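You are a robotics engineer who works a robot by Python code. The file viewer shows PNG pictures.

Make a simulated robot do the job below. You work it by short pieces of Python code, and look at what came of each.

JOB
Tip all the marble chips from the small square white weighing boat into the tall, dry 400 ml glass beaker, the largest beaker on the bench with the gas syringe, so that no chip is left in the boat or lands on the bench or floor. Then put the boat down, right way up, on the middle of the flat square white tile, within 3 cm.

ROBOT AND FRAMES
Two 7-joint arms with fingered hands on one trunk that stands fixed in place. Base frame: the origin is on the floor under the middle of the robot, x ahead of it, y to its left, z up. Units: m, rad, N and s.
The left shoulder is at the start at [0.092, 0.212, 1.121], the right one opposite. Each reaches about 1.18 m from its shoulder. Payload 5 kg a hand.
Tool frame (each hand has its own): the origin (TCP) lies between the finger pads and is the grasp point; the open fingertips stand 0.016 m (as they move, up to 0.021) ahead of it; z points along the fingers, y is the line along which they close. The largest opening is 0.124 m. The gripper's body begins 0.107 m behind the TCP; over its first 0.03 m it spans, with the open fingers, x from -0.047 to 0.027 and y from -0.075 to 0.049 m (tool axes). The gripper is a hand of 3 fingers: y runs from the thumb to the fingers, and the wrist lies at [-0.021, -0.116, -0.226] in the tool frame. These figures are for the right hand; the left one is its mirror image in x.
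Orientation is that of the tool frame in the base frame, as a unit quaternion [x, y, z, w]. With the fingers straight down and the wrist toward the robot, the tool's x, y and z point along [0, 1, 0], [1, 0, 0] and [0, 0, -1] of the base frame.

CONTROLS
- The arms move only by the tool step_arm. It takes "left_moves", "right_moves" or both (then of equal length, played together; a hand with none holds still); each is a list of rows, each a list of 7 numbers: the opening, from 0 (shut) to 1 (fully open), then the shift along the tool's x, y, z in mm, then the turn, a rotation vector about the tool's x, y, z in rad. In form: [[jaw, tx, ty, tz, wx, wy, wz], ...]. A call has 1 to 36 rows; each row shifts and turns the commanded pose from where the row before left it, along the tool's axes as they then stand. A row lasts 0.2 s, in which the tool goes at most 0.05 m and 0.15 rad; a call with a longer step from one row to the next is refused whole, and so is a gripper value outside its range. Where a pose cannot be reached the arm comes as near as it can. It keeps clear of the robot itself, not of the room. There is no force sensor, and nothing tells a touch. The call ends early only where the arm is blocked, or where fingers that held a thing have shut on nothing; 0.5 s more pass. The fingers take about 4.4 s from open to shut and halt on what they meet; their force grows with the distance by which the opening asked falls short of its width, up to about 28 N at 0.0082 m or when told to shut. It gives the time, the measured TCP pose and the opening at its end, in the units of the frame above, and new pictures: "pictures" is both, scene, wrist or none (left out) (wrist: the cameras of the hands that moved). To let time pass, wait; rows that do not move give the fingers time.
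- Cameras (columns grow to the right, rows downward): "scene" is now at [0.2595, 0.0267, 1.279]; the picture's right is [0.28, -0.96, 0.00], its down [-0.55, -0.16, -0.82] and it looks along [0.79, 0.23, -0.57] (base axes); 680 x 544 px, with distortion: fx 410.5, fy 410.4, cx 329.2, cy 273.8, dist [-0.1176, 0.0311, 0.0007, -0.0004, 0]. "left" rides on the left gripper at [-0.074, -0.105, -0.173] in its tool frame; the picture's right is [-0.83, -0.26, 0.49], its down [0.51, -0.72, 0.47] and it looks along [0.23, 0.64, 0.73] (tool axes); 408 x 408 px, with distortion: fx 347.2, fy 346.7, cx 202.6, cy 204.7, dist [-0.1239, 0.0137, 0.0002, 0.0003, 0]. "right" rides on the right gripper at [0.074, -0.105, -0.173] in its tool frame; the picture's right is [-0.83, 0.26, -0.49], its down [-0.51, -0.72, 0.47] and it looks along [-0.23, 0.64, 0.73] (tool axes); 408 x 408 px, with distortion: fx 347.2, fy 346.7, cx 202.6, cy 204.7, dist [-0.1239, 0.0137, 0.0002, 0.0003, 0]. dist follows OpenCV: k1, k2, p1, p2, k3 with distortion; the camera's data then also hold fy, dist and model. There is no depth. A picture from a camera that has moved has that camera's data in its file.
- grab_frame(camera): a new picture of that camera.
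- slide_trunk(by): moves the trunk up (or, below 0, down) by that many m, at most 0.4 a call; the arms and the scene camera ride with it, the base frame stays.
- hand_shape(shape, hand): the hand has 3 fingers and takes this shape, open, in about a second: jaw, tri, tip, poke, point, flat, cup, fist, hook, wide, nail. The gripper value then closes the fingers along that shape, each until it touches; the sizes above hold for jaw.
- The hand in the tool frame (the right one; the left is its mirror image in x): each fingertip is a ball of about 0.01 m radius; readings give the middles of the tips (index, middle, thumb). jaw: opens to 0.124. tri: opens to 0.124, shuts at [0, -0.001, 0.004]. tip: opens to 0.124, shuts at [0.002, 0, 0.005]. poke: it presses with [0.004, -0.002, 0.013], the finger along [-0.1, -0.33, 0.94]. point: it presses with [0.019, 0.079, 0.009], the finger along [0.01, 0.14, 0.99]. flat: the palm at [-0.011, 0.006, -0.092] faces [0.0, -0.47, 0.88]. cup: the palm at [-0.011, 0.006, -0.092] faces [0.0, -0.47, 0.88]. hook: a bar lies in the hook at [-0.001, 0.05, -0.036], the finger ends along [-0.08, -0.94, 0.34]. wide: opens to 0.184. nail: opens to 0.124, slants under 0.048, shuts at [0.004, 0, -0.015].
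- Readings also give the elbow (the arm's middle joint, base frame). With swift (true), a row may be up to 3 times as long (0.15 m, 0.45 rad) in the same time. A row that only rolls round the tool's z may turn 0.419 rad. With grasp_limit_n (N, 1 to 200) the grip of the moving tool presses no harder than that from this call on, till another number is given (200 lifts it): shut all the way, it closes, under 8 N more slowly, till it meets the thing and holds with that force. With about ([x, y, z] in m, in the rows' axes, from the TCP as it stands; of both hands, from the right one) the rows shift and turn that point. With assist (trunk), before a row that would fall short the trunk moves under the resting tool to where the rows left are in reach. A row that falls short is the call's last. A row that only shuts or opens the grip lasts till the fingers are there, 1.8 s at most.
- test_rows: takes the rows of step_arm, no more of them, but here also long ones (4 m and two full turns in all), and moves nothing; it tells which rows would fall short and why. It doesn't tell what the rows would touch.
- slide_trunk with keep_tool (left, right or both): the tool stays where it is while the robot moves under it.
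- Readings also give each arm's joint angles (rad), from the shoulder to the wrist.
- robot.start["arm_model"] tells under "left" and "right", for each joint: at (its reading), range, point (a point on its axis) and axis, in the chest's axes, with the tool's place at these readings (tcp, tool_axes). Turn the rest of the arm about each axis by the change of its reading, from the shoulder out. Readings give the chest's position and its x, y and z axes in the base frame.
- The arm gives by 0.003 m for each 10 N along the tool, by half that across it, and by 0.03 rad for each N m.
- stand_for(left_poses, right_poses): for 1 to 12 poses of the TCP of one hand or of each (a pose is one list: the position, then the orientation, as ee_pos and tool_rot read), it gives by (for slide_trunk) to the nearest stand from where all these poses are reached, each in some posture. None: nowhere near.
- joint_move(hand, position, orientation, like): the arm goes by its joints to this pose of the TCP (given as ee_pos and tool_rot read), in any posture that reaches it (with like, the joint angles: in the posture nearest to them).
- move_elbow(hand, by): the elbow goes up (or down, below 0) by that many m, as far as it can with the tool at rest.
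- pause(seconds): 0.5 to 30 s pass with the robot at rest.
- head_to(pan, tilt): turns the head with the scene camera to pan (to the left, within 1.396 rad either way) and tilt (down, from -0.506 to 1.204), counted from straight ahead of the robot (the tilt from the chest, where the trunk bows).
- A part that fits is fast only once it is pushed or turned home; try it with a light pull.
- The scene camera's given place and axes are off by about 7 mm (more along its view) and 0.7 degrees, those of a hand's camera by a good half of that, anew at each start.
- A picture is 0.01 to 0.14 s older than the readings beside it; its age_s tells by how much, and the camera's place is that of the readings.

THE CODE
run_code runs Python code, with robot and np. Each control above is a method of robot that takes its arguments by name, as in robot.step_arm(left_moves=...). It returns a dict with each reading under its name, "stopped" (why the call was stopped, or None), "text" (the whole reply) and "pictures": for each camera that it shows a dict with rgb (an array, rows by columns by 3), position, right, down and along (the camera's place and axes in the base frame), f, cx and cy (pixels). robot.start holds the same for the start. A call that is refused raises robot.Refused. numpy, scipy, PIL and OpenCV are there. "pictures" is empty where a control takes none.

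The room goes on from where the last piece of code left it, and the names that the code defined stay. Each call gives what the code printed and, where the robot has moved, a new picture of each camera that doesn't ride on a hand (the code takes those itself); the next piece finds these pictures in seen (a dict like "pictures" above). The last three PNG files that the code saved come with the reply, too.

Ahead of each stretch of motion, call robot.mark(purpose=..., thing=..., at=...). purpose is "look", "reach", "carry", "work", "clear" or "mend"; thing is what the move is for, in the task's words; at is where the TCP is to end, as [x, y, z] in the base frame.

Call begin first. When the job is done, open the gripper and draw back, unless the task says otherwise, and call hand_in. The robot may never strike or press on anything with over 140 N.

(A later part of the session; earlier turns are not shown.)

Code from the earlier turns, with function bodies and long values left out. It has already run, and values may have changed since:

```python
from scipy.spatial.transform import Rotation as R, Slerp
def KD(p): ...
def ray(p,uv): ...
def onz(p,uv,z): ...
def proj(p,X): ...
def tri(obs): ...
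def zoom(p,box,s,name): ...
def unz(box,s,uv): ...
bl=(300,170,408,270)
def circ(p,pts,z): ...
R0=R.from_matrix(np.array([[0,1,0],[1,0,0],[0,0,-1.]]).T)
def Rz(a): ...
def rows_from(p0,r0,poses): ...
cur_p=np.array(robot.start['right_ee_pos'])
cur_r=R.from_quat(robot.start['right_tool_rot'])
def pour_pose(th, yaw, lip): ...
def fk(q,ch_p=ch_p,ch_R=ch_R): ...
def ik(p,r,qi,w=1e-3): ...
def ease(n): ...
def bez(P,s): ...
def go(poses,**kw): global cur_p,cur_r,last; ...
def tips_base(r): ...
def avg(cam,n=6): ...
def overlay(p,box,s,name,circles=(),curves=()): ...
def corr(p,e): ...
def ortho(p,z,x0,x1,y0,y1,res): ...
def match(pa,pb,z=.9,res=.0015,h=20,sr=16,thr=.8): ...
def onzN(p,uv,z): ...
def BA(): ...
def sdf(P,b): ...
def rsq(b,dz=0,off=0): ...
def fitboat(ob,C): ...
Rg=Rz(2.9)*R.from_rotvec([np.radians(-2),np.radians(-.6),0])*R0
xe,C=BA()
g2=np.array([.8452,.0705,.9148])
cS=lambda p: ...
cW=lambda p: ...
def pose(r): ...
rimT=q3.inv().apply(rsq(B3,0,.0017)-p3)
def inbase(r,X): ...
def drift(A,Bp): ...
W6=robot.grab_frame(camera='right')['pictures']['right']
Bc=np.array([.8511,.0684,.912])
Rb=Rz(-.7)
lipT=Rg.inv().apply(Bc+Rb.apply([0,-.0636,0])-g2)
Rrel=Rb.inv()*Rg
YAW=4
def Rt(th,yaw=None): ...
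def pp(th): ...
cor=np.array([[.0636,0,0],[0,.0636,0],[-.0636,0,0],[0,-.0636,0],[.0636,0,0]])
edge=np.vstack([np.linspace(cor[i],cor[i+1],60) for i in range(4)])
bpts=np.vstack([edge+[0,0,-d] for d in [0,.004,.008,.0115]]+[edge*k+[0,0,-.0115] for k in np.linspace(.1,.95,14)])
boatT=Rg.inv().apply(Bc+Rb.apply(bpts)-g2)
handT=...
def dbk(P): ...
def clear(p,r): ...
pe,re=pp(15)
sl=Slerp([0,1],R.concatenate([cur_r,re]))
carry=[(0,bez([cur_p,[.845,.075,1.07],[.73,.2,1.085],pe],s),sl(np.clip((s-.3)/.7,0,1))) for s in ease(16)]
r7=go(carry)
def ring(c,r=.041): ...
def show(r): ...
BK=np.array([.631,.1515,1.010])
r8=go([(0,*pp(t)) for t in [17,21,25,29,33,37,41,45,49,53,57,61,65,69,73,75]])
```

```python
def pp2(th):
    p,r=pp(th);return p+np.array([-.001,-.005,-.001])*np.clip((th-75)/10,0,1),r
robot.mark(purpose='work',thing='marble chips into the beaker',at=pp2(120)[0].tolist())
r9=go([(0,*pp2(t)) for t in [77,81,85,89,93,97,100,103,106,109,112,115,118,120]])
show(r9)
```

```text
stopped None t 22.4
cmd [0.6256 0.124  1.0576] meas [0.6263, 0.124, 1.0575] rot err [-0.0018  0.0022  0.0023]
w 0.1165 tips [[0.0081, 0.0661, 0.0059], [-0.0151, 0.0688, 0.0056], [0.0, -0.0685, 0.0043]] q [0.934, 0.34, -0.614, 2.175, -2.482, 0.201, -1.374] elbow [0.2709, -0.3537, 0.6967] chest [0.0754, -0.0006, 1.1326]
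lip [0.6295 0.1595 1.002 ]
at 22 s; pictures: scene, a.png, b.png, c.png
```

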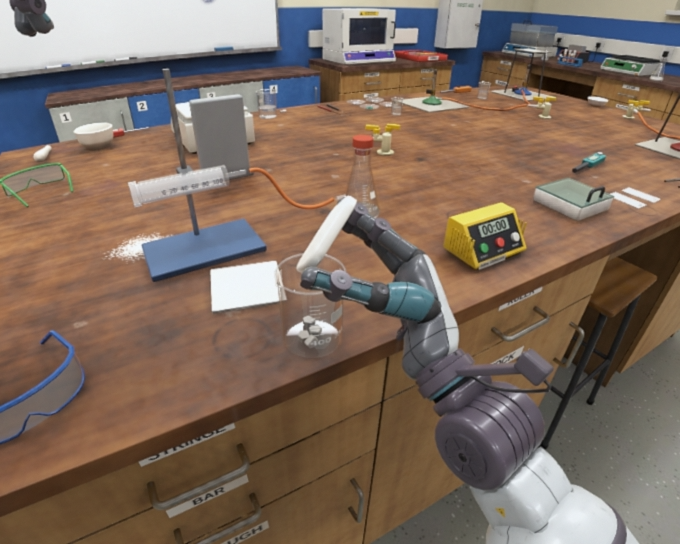

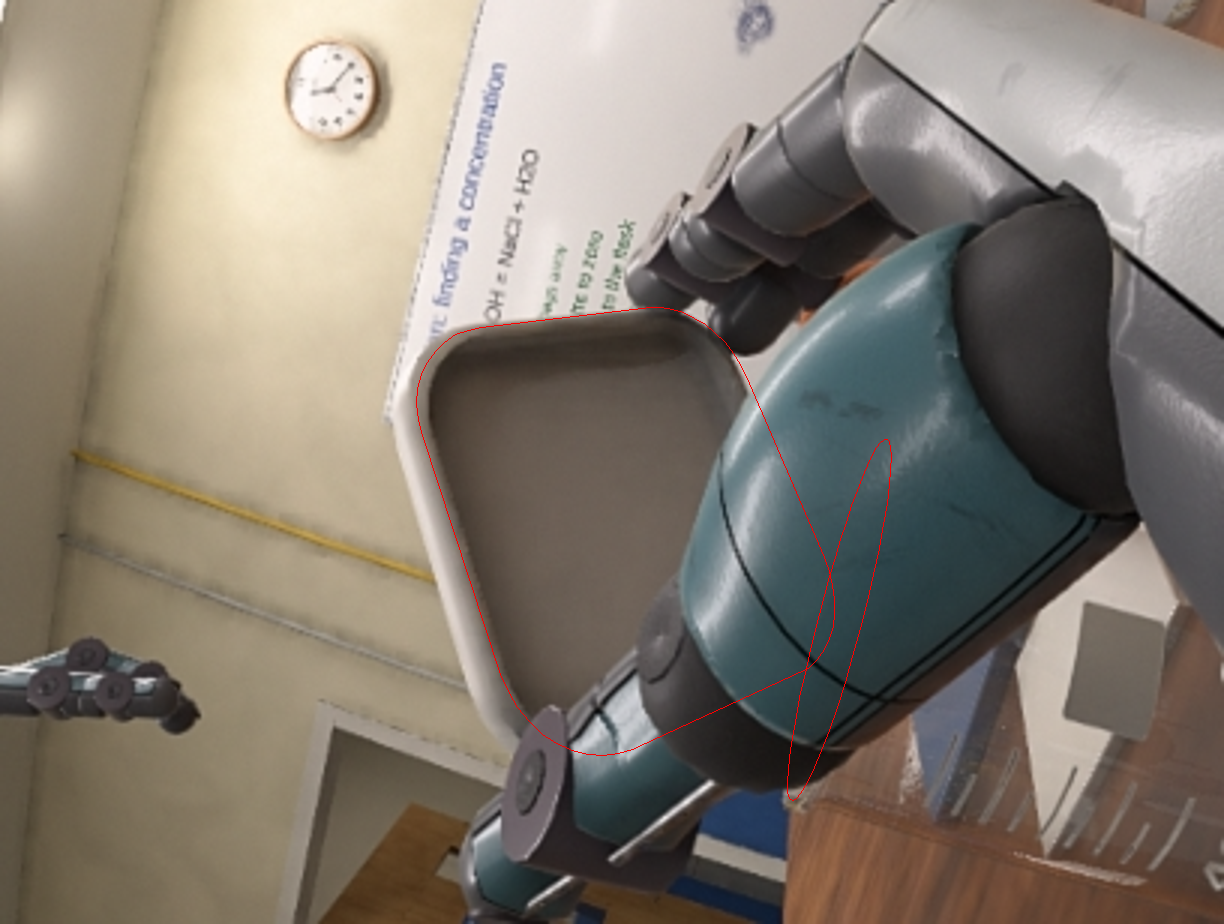

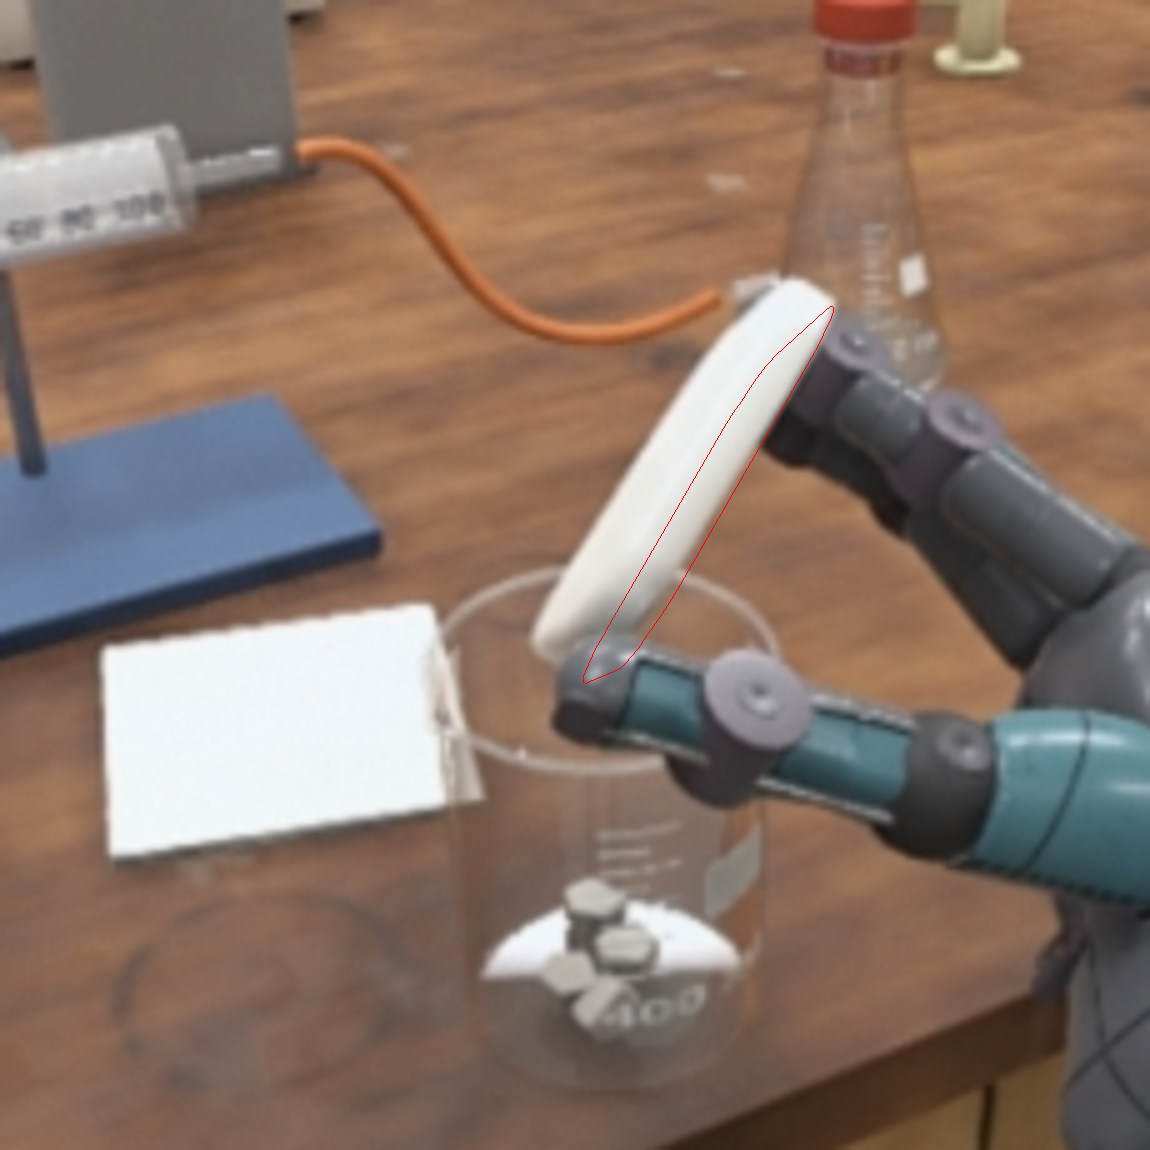

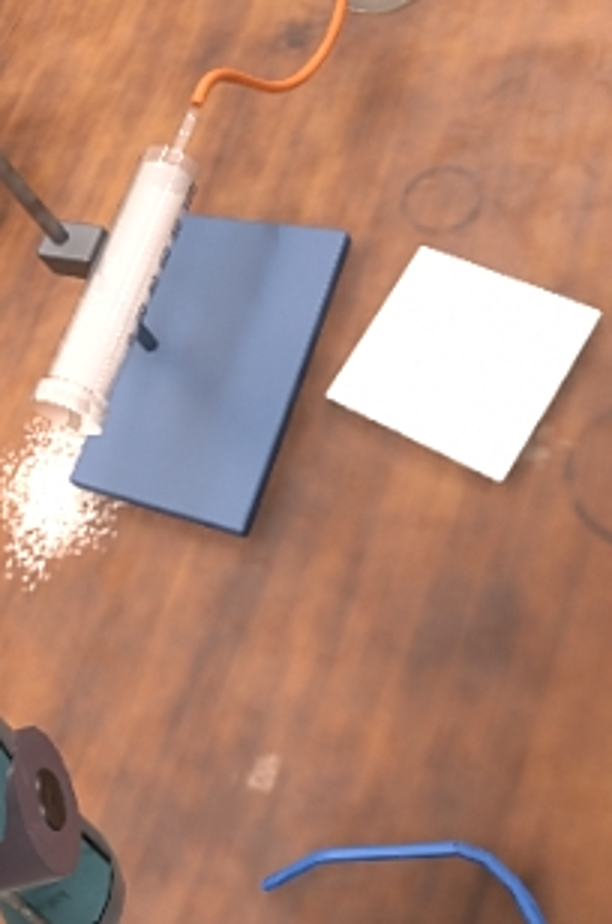

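```python
zoom(avg('scene',4),(275,300,350,365),14,'a.png')
TC=np.array([.7149,.2870,.9063])
cenT=Rg.inv().apply(Bc-g2)
rp=Rt(0,-14);ppl=np.array([TC[0],TC[1],0])-rp.apply(cenT);ppl[2]=.9206
print(ppl)
from scipy.interpolate import PchipInterpolator as PI
key=[(0,*cur_p,120,4),(2,.626,.134,1.066,110,4),(8,.634,.190,1.090,65,3),(13,.664,.240,1.075,28,-2),(18,.700,.280,1.015,2,-11),(21,ppl[0],ppl[1],.965,0,-14),(24,ppl[0],ppl[1],.930,0,-14),(27,*ppl,0,-14)]
key=np.array(key);fI=PI(key[:,0],key[:,1:])
place=[(0,fI(i)[:3],Rt(fI(i)[3],fI(i)[4])) for i in range(1,28)]
lt=np.array([[.616,.43,z] for z in np.linspace(1.275,1.4,6)]+[[.472,.44,z] for z in np.linspace(1.275,1.4,6)])
rows=np.array(rows_from(cur_p,cur_r,place))
for (_,p,r),row in zip(place,rows):
    print(p,np.array(clear(p,r)),'cam-left',np.linalg.norm(lt-(p+r.apply([.074,-.105,-.18])),axis=1).min().round(3),np.linalg.norm(row[1:4]).round(1),np.linalg.norm(row[4:]).round(3))
print(robot.test_rows(right_moves=rows.tolist())['text'])
```

```text
[0.7096 0.2904 0.9206]
[0.6257 0.1284 1.0618] [0.0196 0.0284 0.96  ] cam-left 0.554 6.1 0.081
[0.626 0.134 1.066] [0.0192 0.0316 0.975 ] cam-left 0.54 6.9 0.094
[0.6265 0.1411 1.0706] [0.0187 0.0361 0.993 ] cam-left 0.523 8.5 0.111
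[0.6273 0.1497 1.0759] [0.0179 0.0423 1.015 ] cam-left 0.501 10.1 0.125
[0.6285 0.1594 1.0811] [0.0175 0.0494 1.037 ] cam-left 0.475 11.0 0.135
[0.6301 0.1696 1.0856] [0.0177 0.0561 1.057 ] cam-left 0.447 11.3 0.14
[0.6319 0.18   1.0888] [0.0183 0.0613 1.062 ] cam-left 0.417 11.0 0.14
[0.634 0.19  1.09 ] [0.0188 0.0652 1.064 ] cam-left 0.387 10.3 0.134
[0.6375 0.2    1.0892] [0.0187 0.0658 1.063 ] cam-left 0.355 10.6 0.134
[0.643  0.2103 1.087 ] [0.0185 0.065  1.061 ] cam-left 0.321 11.9 0.137
[0.6498 0.2206 1.0837] [0.0193 0.0641 1.059 ] cam-left 0.284 12.8 0.136
[0.657  0.2307 1.0796] [0.0209 0.0638 1.055 ] cam-left 0.248 13.0 0.129
[0.664 0.24  1.075] [0.024  0.0644 1.052 ] cam-left 0.214 12.5 0.117
[0.6712 0.2491 1.068 ] [0.027  0.0651 1.045 ] cam-left 0.18 13.6 0.116
[0.6793 0.2582 1.0572] [0.0302 0.0661 1.036 ] cam-left 0.146 16.2 0.12
[0.6874 0.2668 1.044 ] [0.0347 0.069  1.024 ] cam-left 0.118 17.7 0.11
[0.6945 0.2743 1.0295] [0.0408 0.0741 1.01  ] cam-left 0.104 17.8 0.087
[0.7   0.28  1.015] [0.0467 0.0802 0.995 ] cam-left 0.104 16.5 0.05
[0.7044 0.2848 0.9988] [0.0522 0.0866 0.979 ] cam-left 0.112 17.5 0.029
[0.7081 0.2887 0.9809] [0.0568 0.092  0.961 ] cam-left 0.126 18.7 0.024
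[0.7096 0.2904 0.965 ] [0.0587 0.0889 0.945 ] cam-left 0.14 16.1 0.01
[0.7096 0.2904 0.9509] [0.0587 0.0807 0.931 ] cam-left 0.154 14.1 0.0
[0.7096 0.2904 0.9382] [0.0587 0.0745 0.919 ] cam-left 0.166 12.7 0.0
[0.7096 0.2904 0.93  ] [0.0587 0.0712 0.91  ] cam-left 0.174 8.2 0.0
[0.7096 0.2904 0.9254] [0.0587 0.0697 0.906 ] cam-left 0.178 4.6 0.0
[0.7096 0.2904 0.9219] [0.0587 0.0687 0.902 ] cam-left 0.182 3.4 0.0
[0.7096 0.2904 0.9206] [0.0587 0.0684 0.901 ] cam-left 0.183 1.3 0.0
every row is in reach
right fingertips at the last pose, as now bent (base frame): [[0.776, 0.286, 0.916], [0.775, 0.261, 0.918], [0.643, 0.302, 0.917]]
at 22 s; pictures: scene, a.png
```

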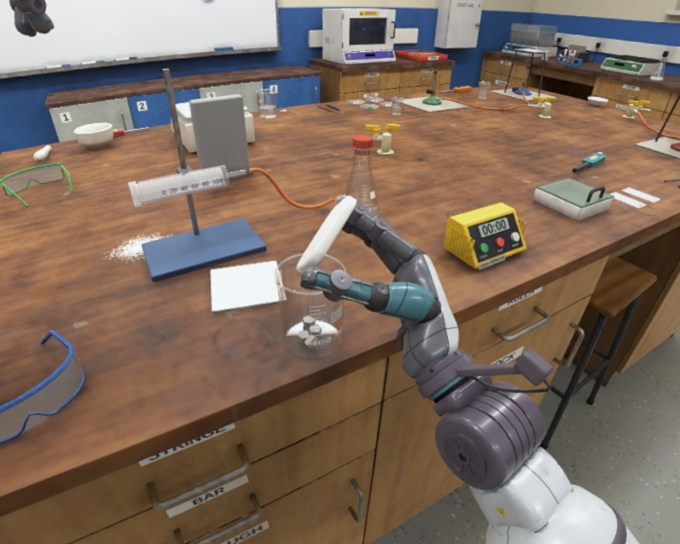

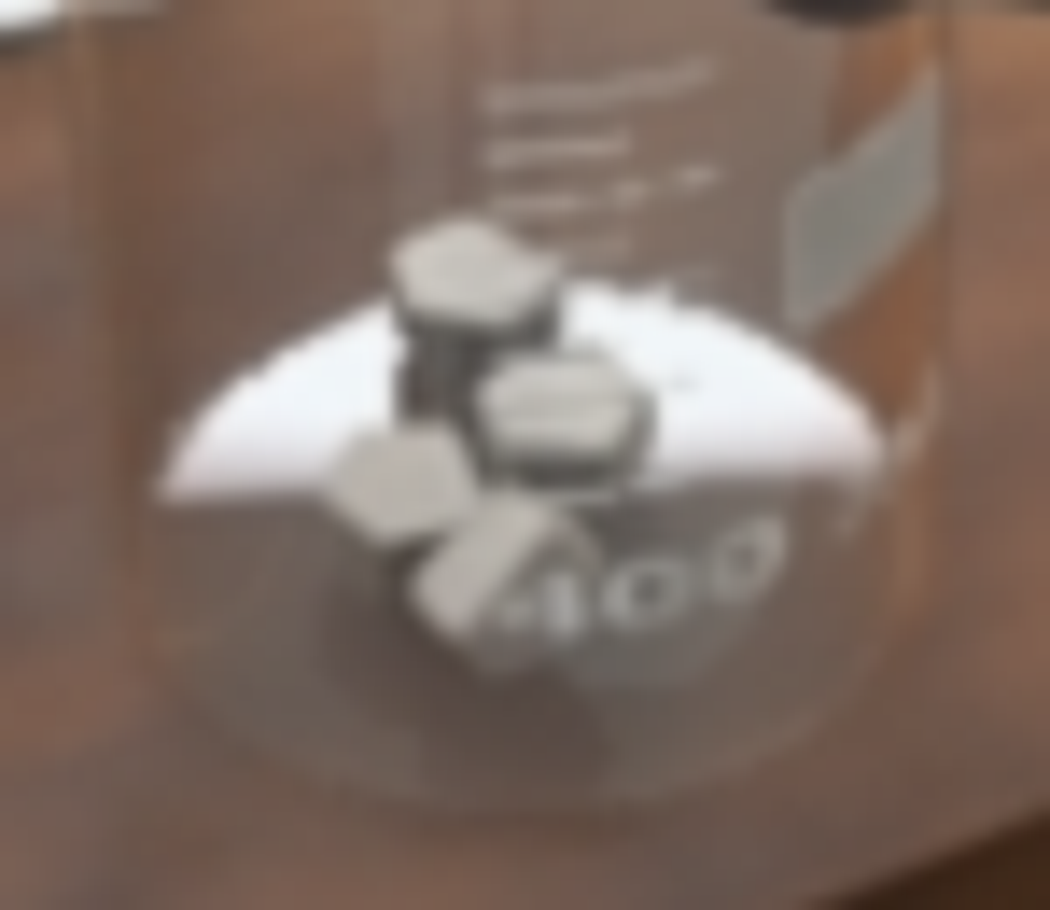

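```python
robot.mark(purpose='carry',thing='weighing boat to the white tile',at=ppl.tolist())
r10=go(place)
show(r10);print(tips_base(r10))
```

```text
stopped None t 28.3
cmd [0.7096 0.2904 0.9206] meas [0.7092, 0.2899, 0.9224] rot err [ 0.0019  0.0014 -0.0026]
w 0.1165 tips [[0.0081, 0.0661, 0.0059], [-0.0151, 0.0688, 0.0056], [0.0, -0.0685, 0.0043]] q [2.281, -0.066, -1.63, 1.531, -2.094, 1.67, -1.389] elbow [0.5652, -0.1449, 1.1693] chest [0.076, 0.0006, 1.1322]
lip [0.6989 0.2248 0.9195]
[[0.7757 0.2856 0.9168]
 [0.7741 0.2623 0.9179]
 [0.6419 0.3023 0.9175]]
at 28 s; pictures: scene, a.png, b.png, c.png
```

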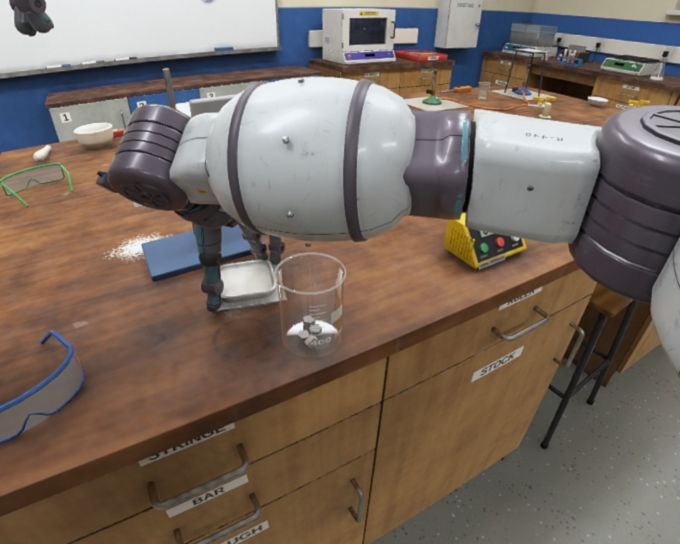

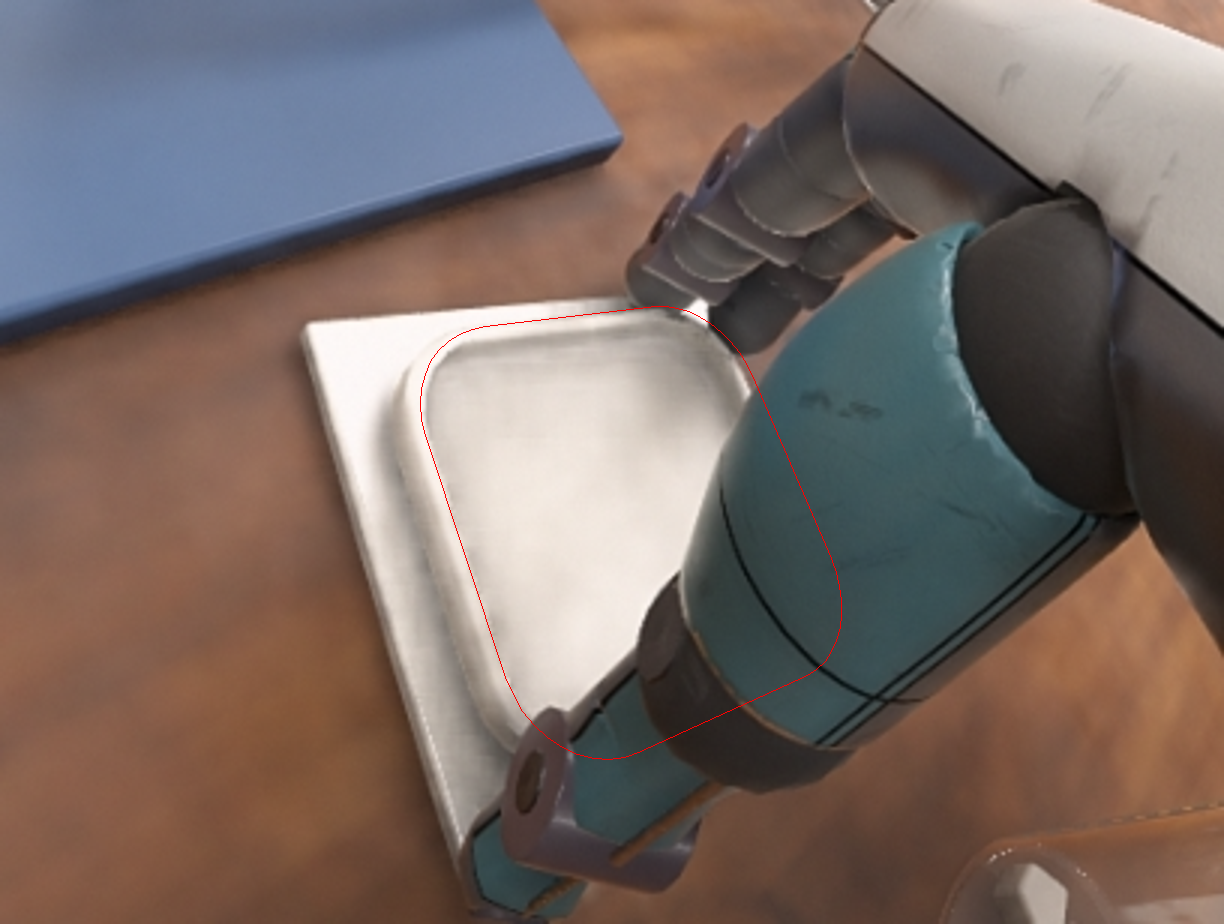

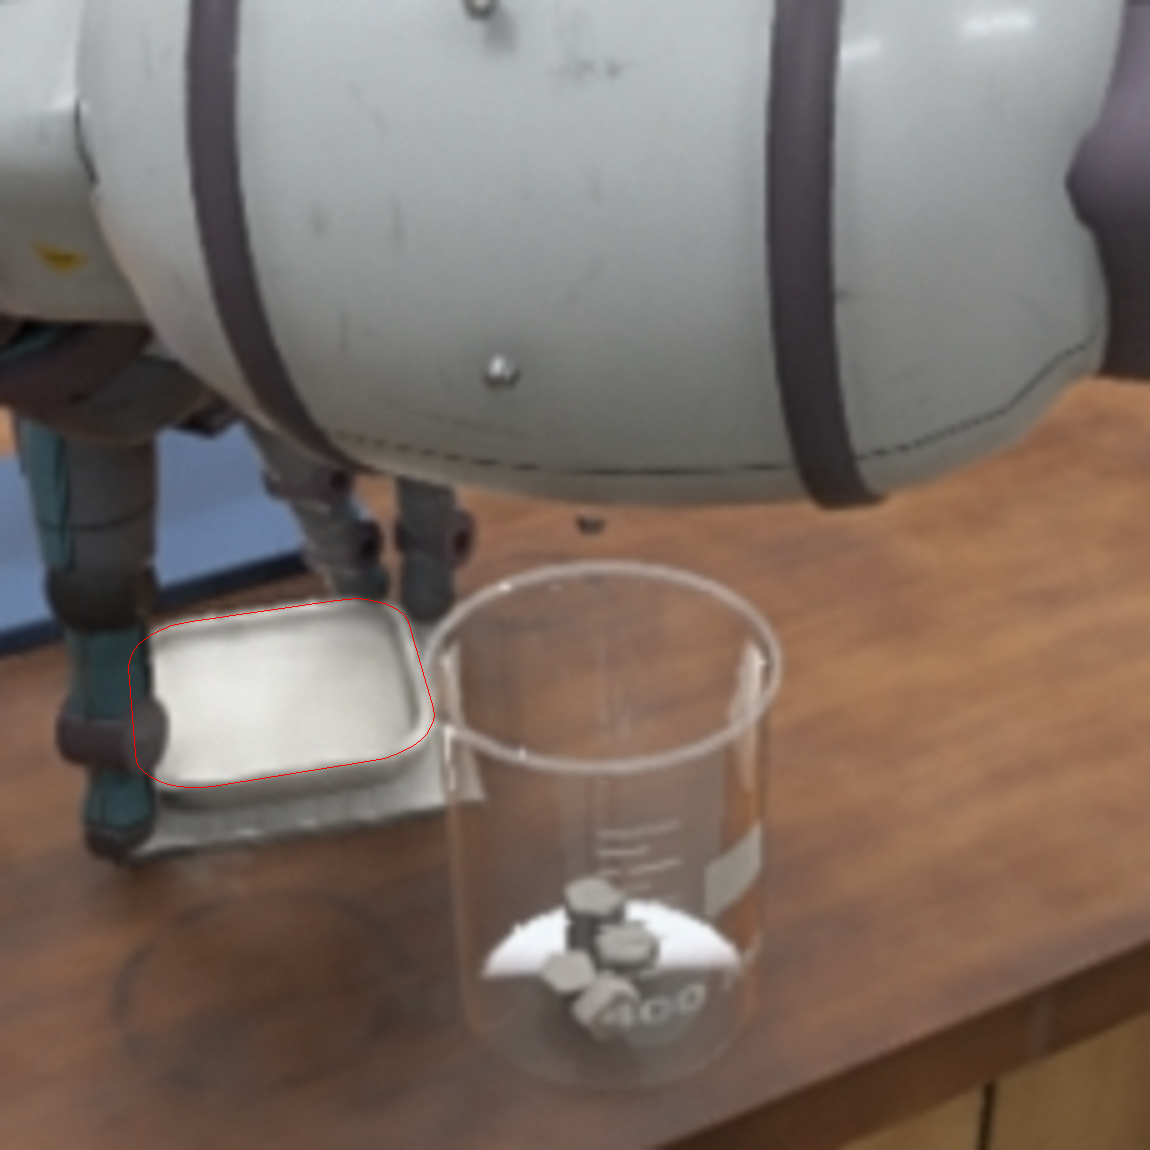

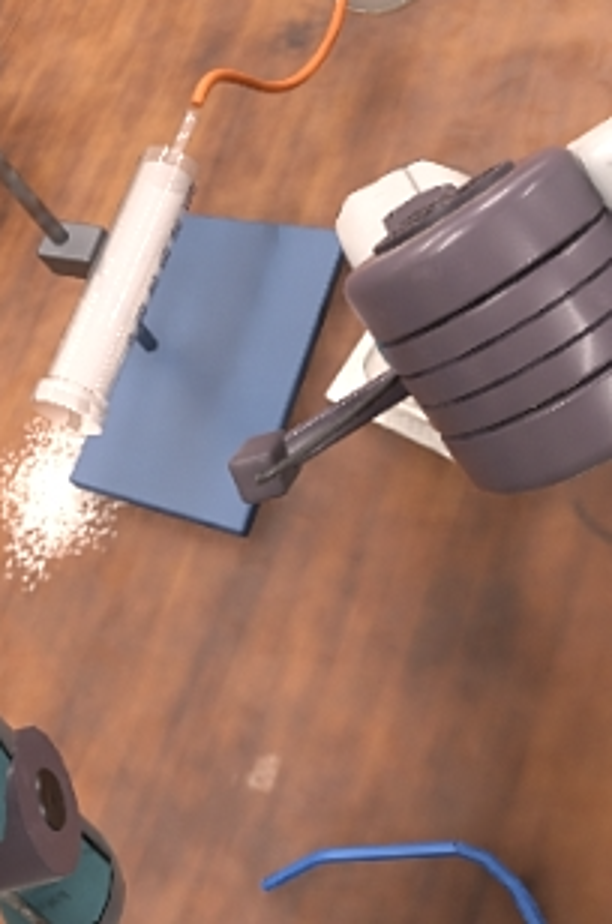

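```python
end=np.array([.72,.16,1.19])
robot.mark(purpose='clear',thing='weighing boat',at=end.tolist())
sl=Slerp([0,1],R.concatenate([cur_r,R0]))
ret=[(1,cur_p,cur_r),(1,cur_p,cur_r)]+[(1,bez([cur_p,cur_p+[0,0,.10],cur_p+[0,0,.21],end],s),sl(np.clip((s-.2)/.8,0,1))) for s in ease(12)]
print(min(clear(p,r)[1] for _,p,r in ret))
r11=go(ret)
Sf=r11['pictures']['scene'];Lf=robot.grab_frame(camera='left')['pictures']['left']
zoom(Sf,(190,230,370,370),7,'a.png');zoom(Lf,bl,9,'b.png');zoom(r11['pictures']['right'],(0,0,408,408),2,'c.png')
```

```text
0.0684
stopped None t 32.7
cmd [0.72 0.16 1.19] meas [0.721, 0.1594, 1.1915] rot err [ 0.0028  0.     -0.0014]
w 0.1238 tips [[0.0097, 0.0711, 0.0038], [-0.0158, 0.0728, 0.0048], [0.0004, -0.0717, 0.0017]] q [2.564, 0.225, -1.408, 1.616, -1.813, 1.682, -1.784] elbow [0.5284, -0.2831, 1.3074] chest [0.076, 0.0005, 1.1322]
at 33 s; pictures: scene, a.png, b.png, c.png
```

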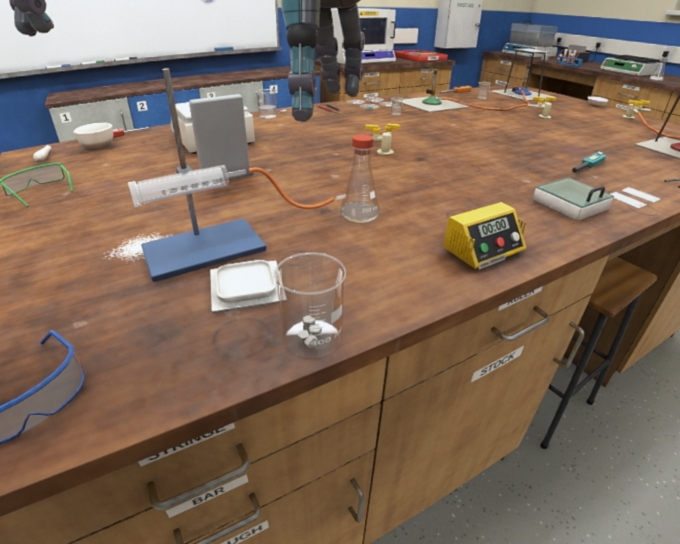

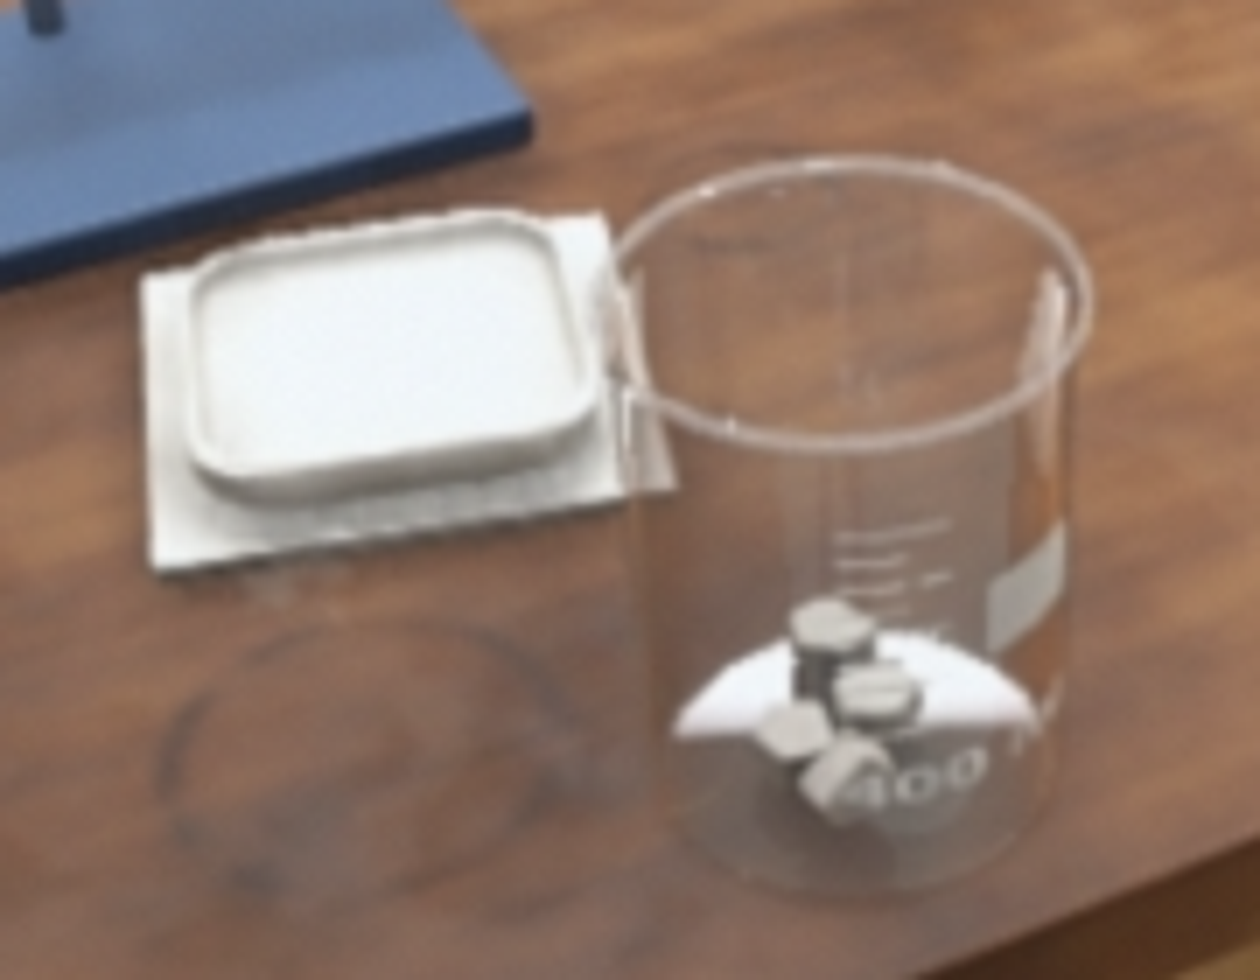

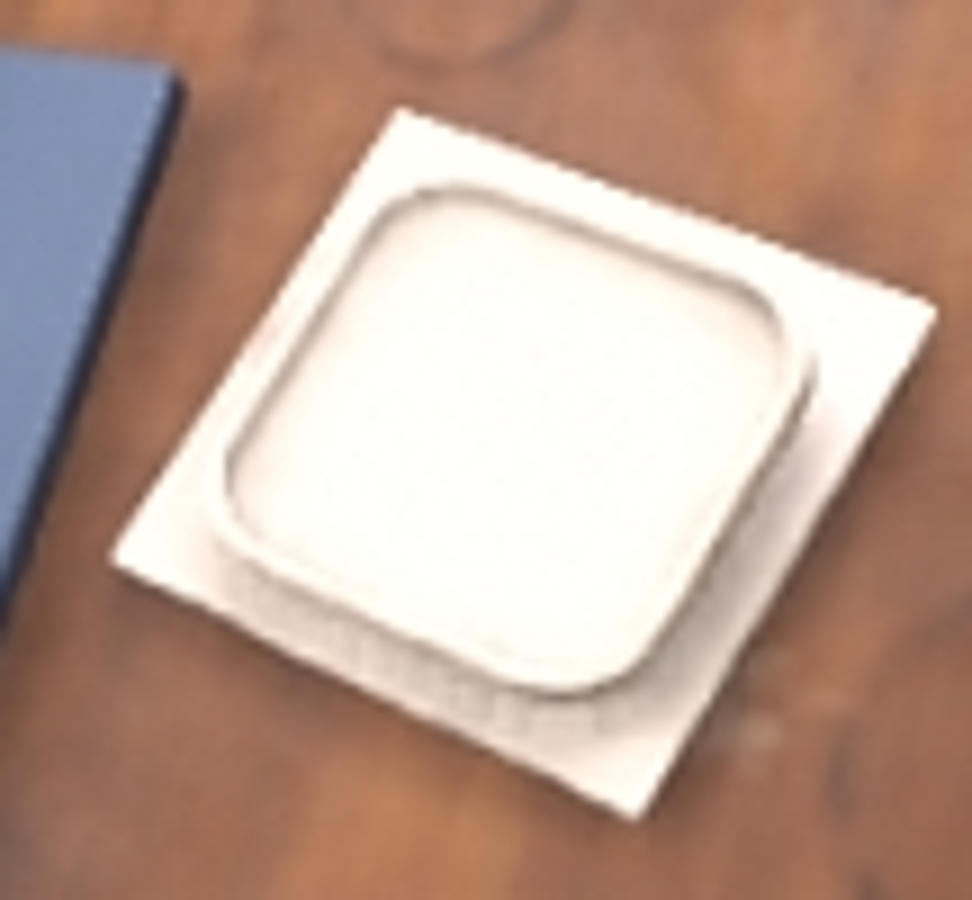

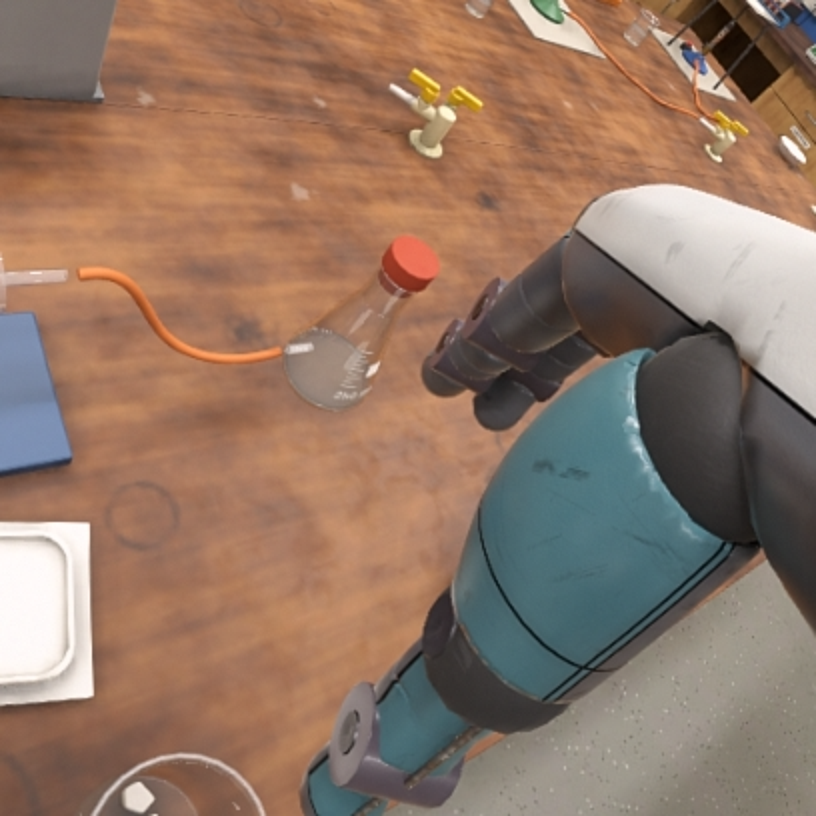

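```python
cL=corr(Lf,xe[6:12])
tc=np.mean([onz(cL,unz(bl,9,u),.9063) for u in [(110,556),(400,107),(938,310),(638,822)]],0)
bc=np.mean([onz(cL,unz(bl,9,u),.9175) for u in [(225,512),(415,183),(785,320),(590,682)]],0)
print(tc,bc,np.linalg.norm((tc-bc)[:2]))
```

```text
[0.715  0.2875 0.9063] [0.7139 0.2889 0.9175] 0.0017325321749183426
at 33 s; pictures: none, as the robot has not moved
```

Request:
hand_in()

```text
Handed in.
```

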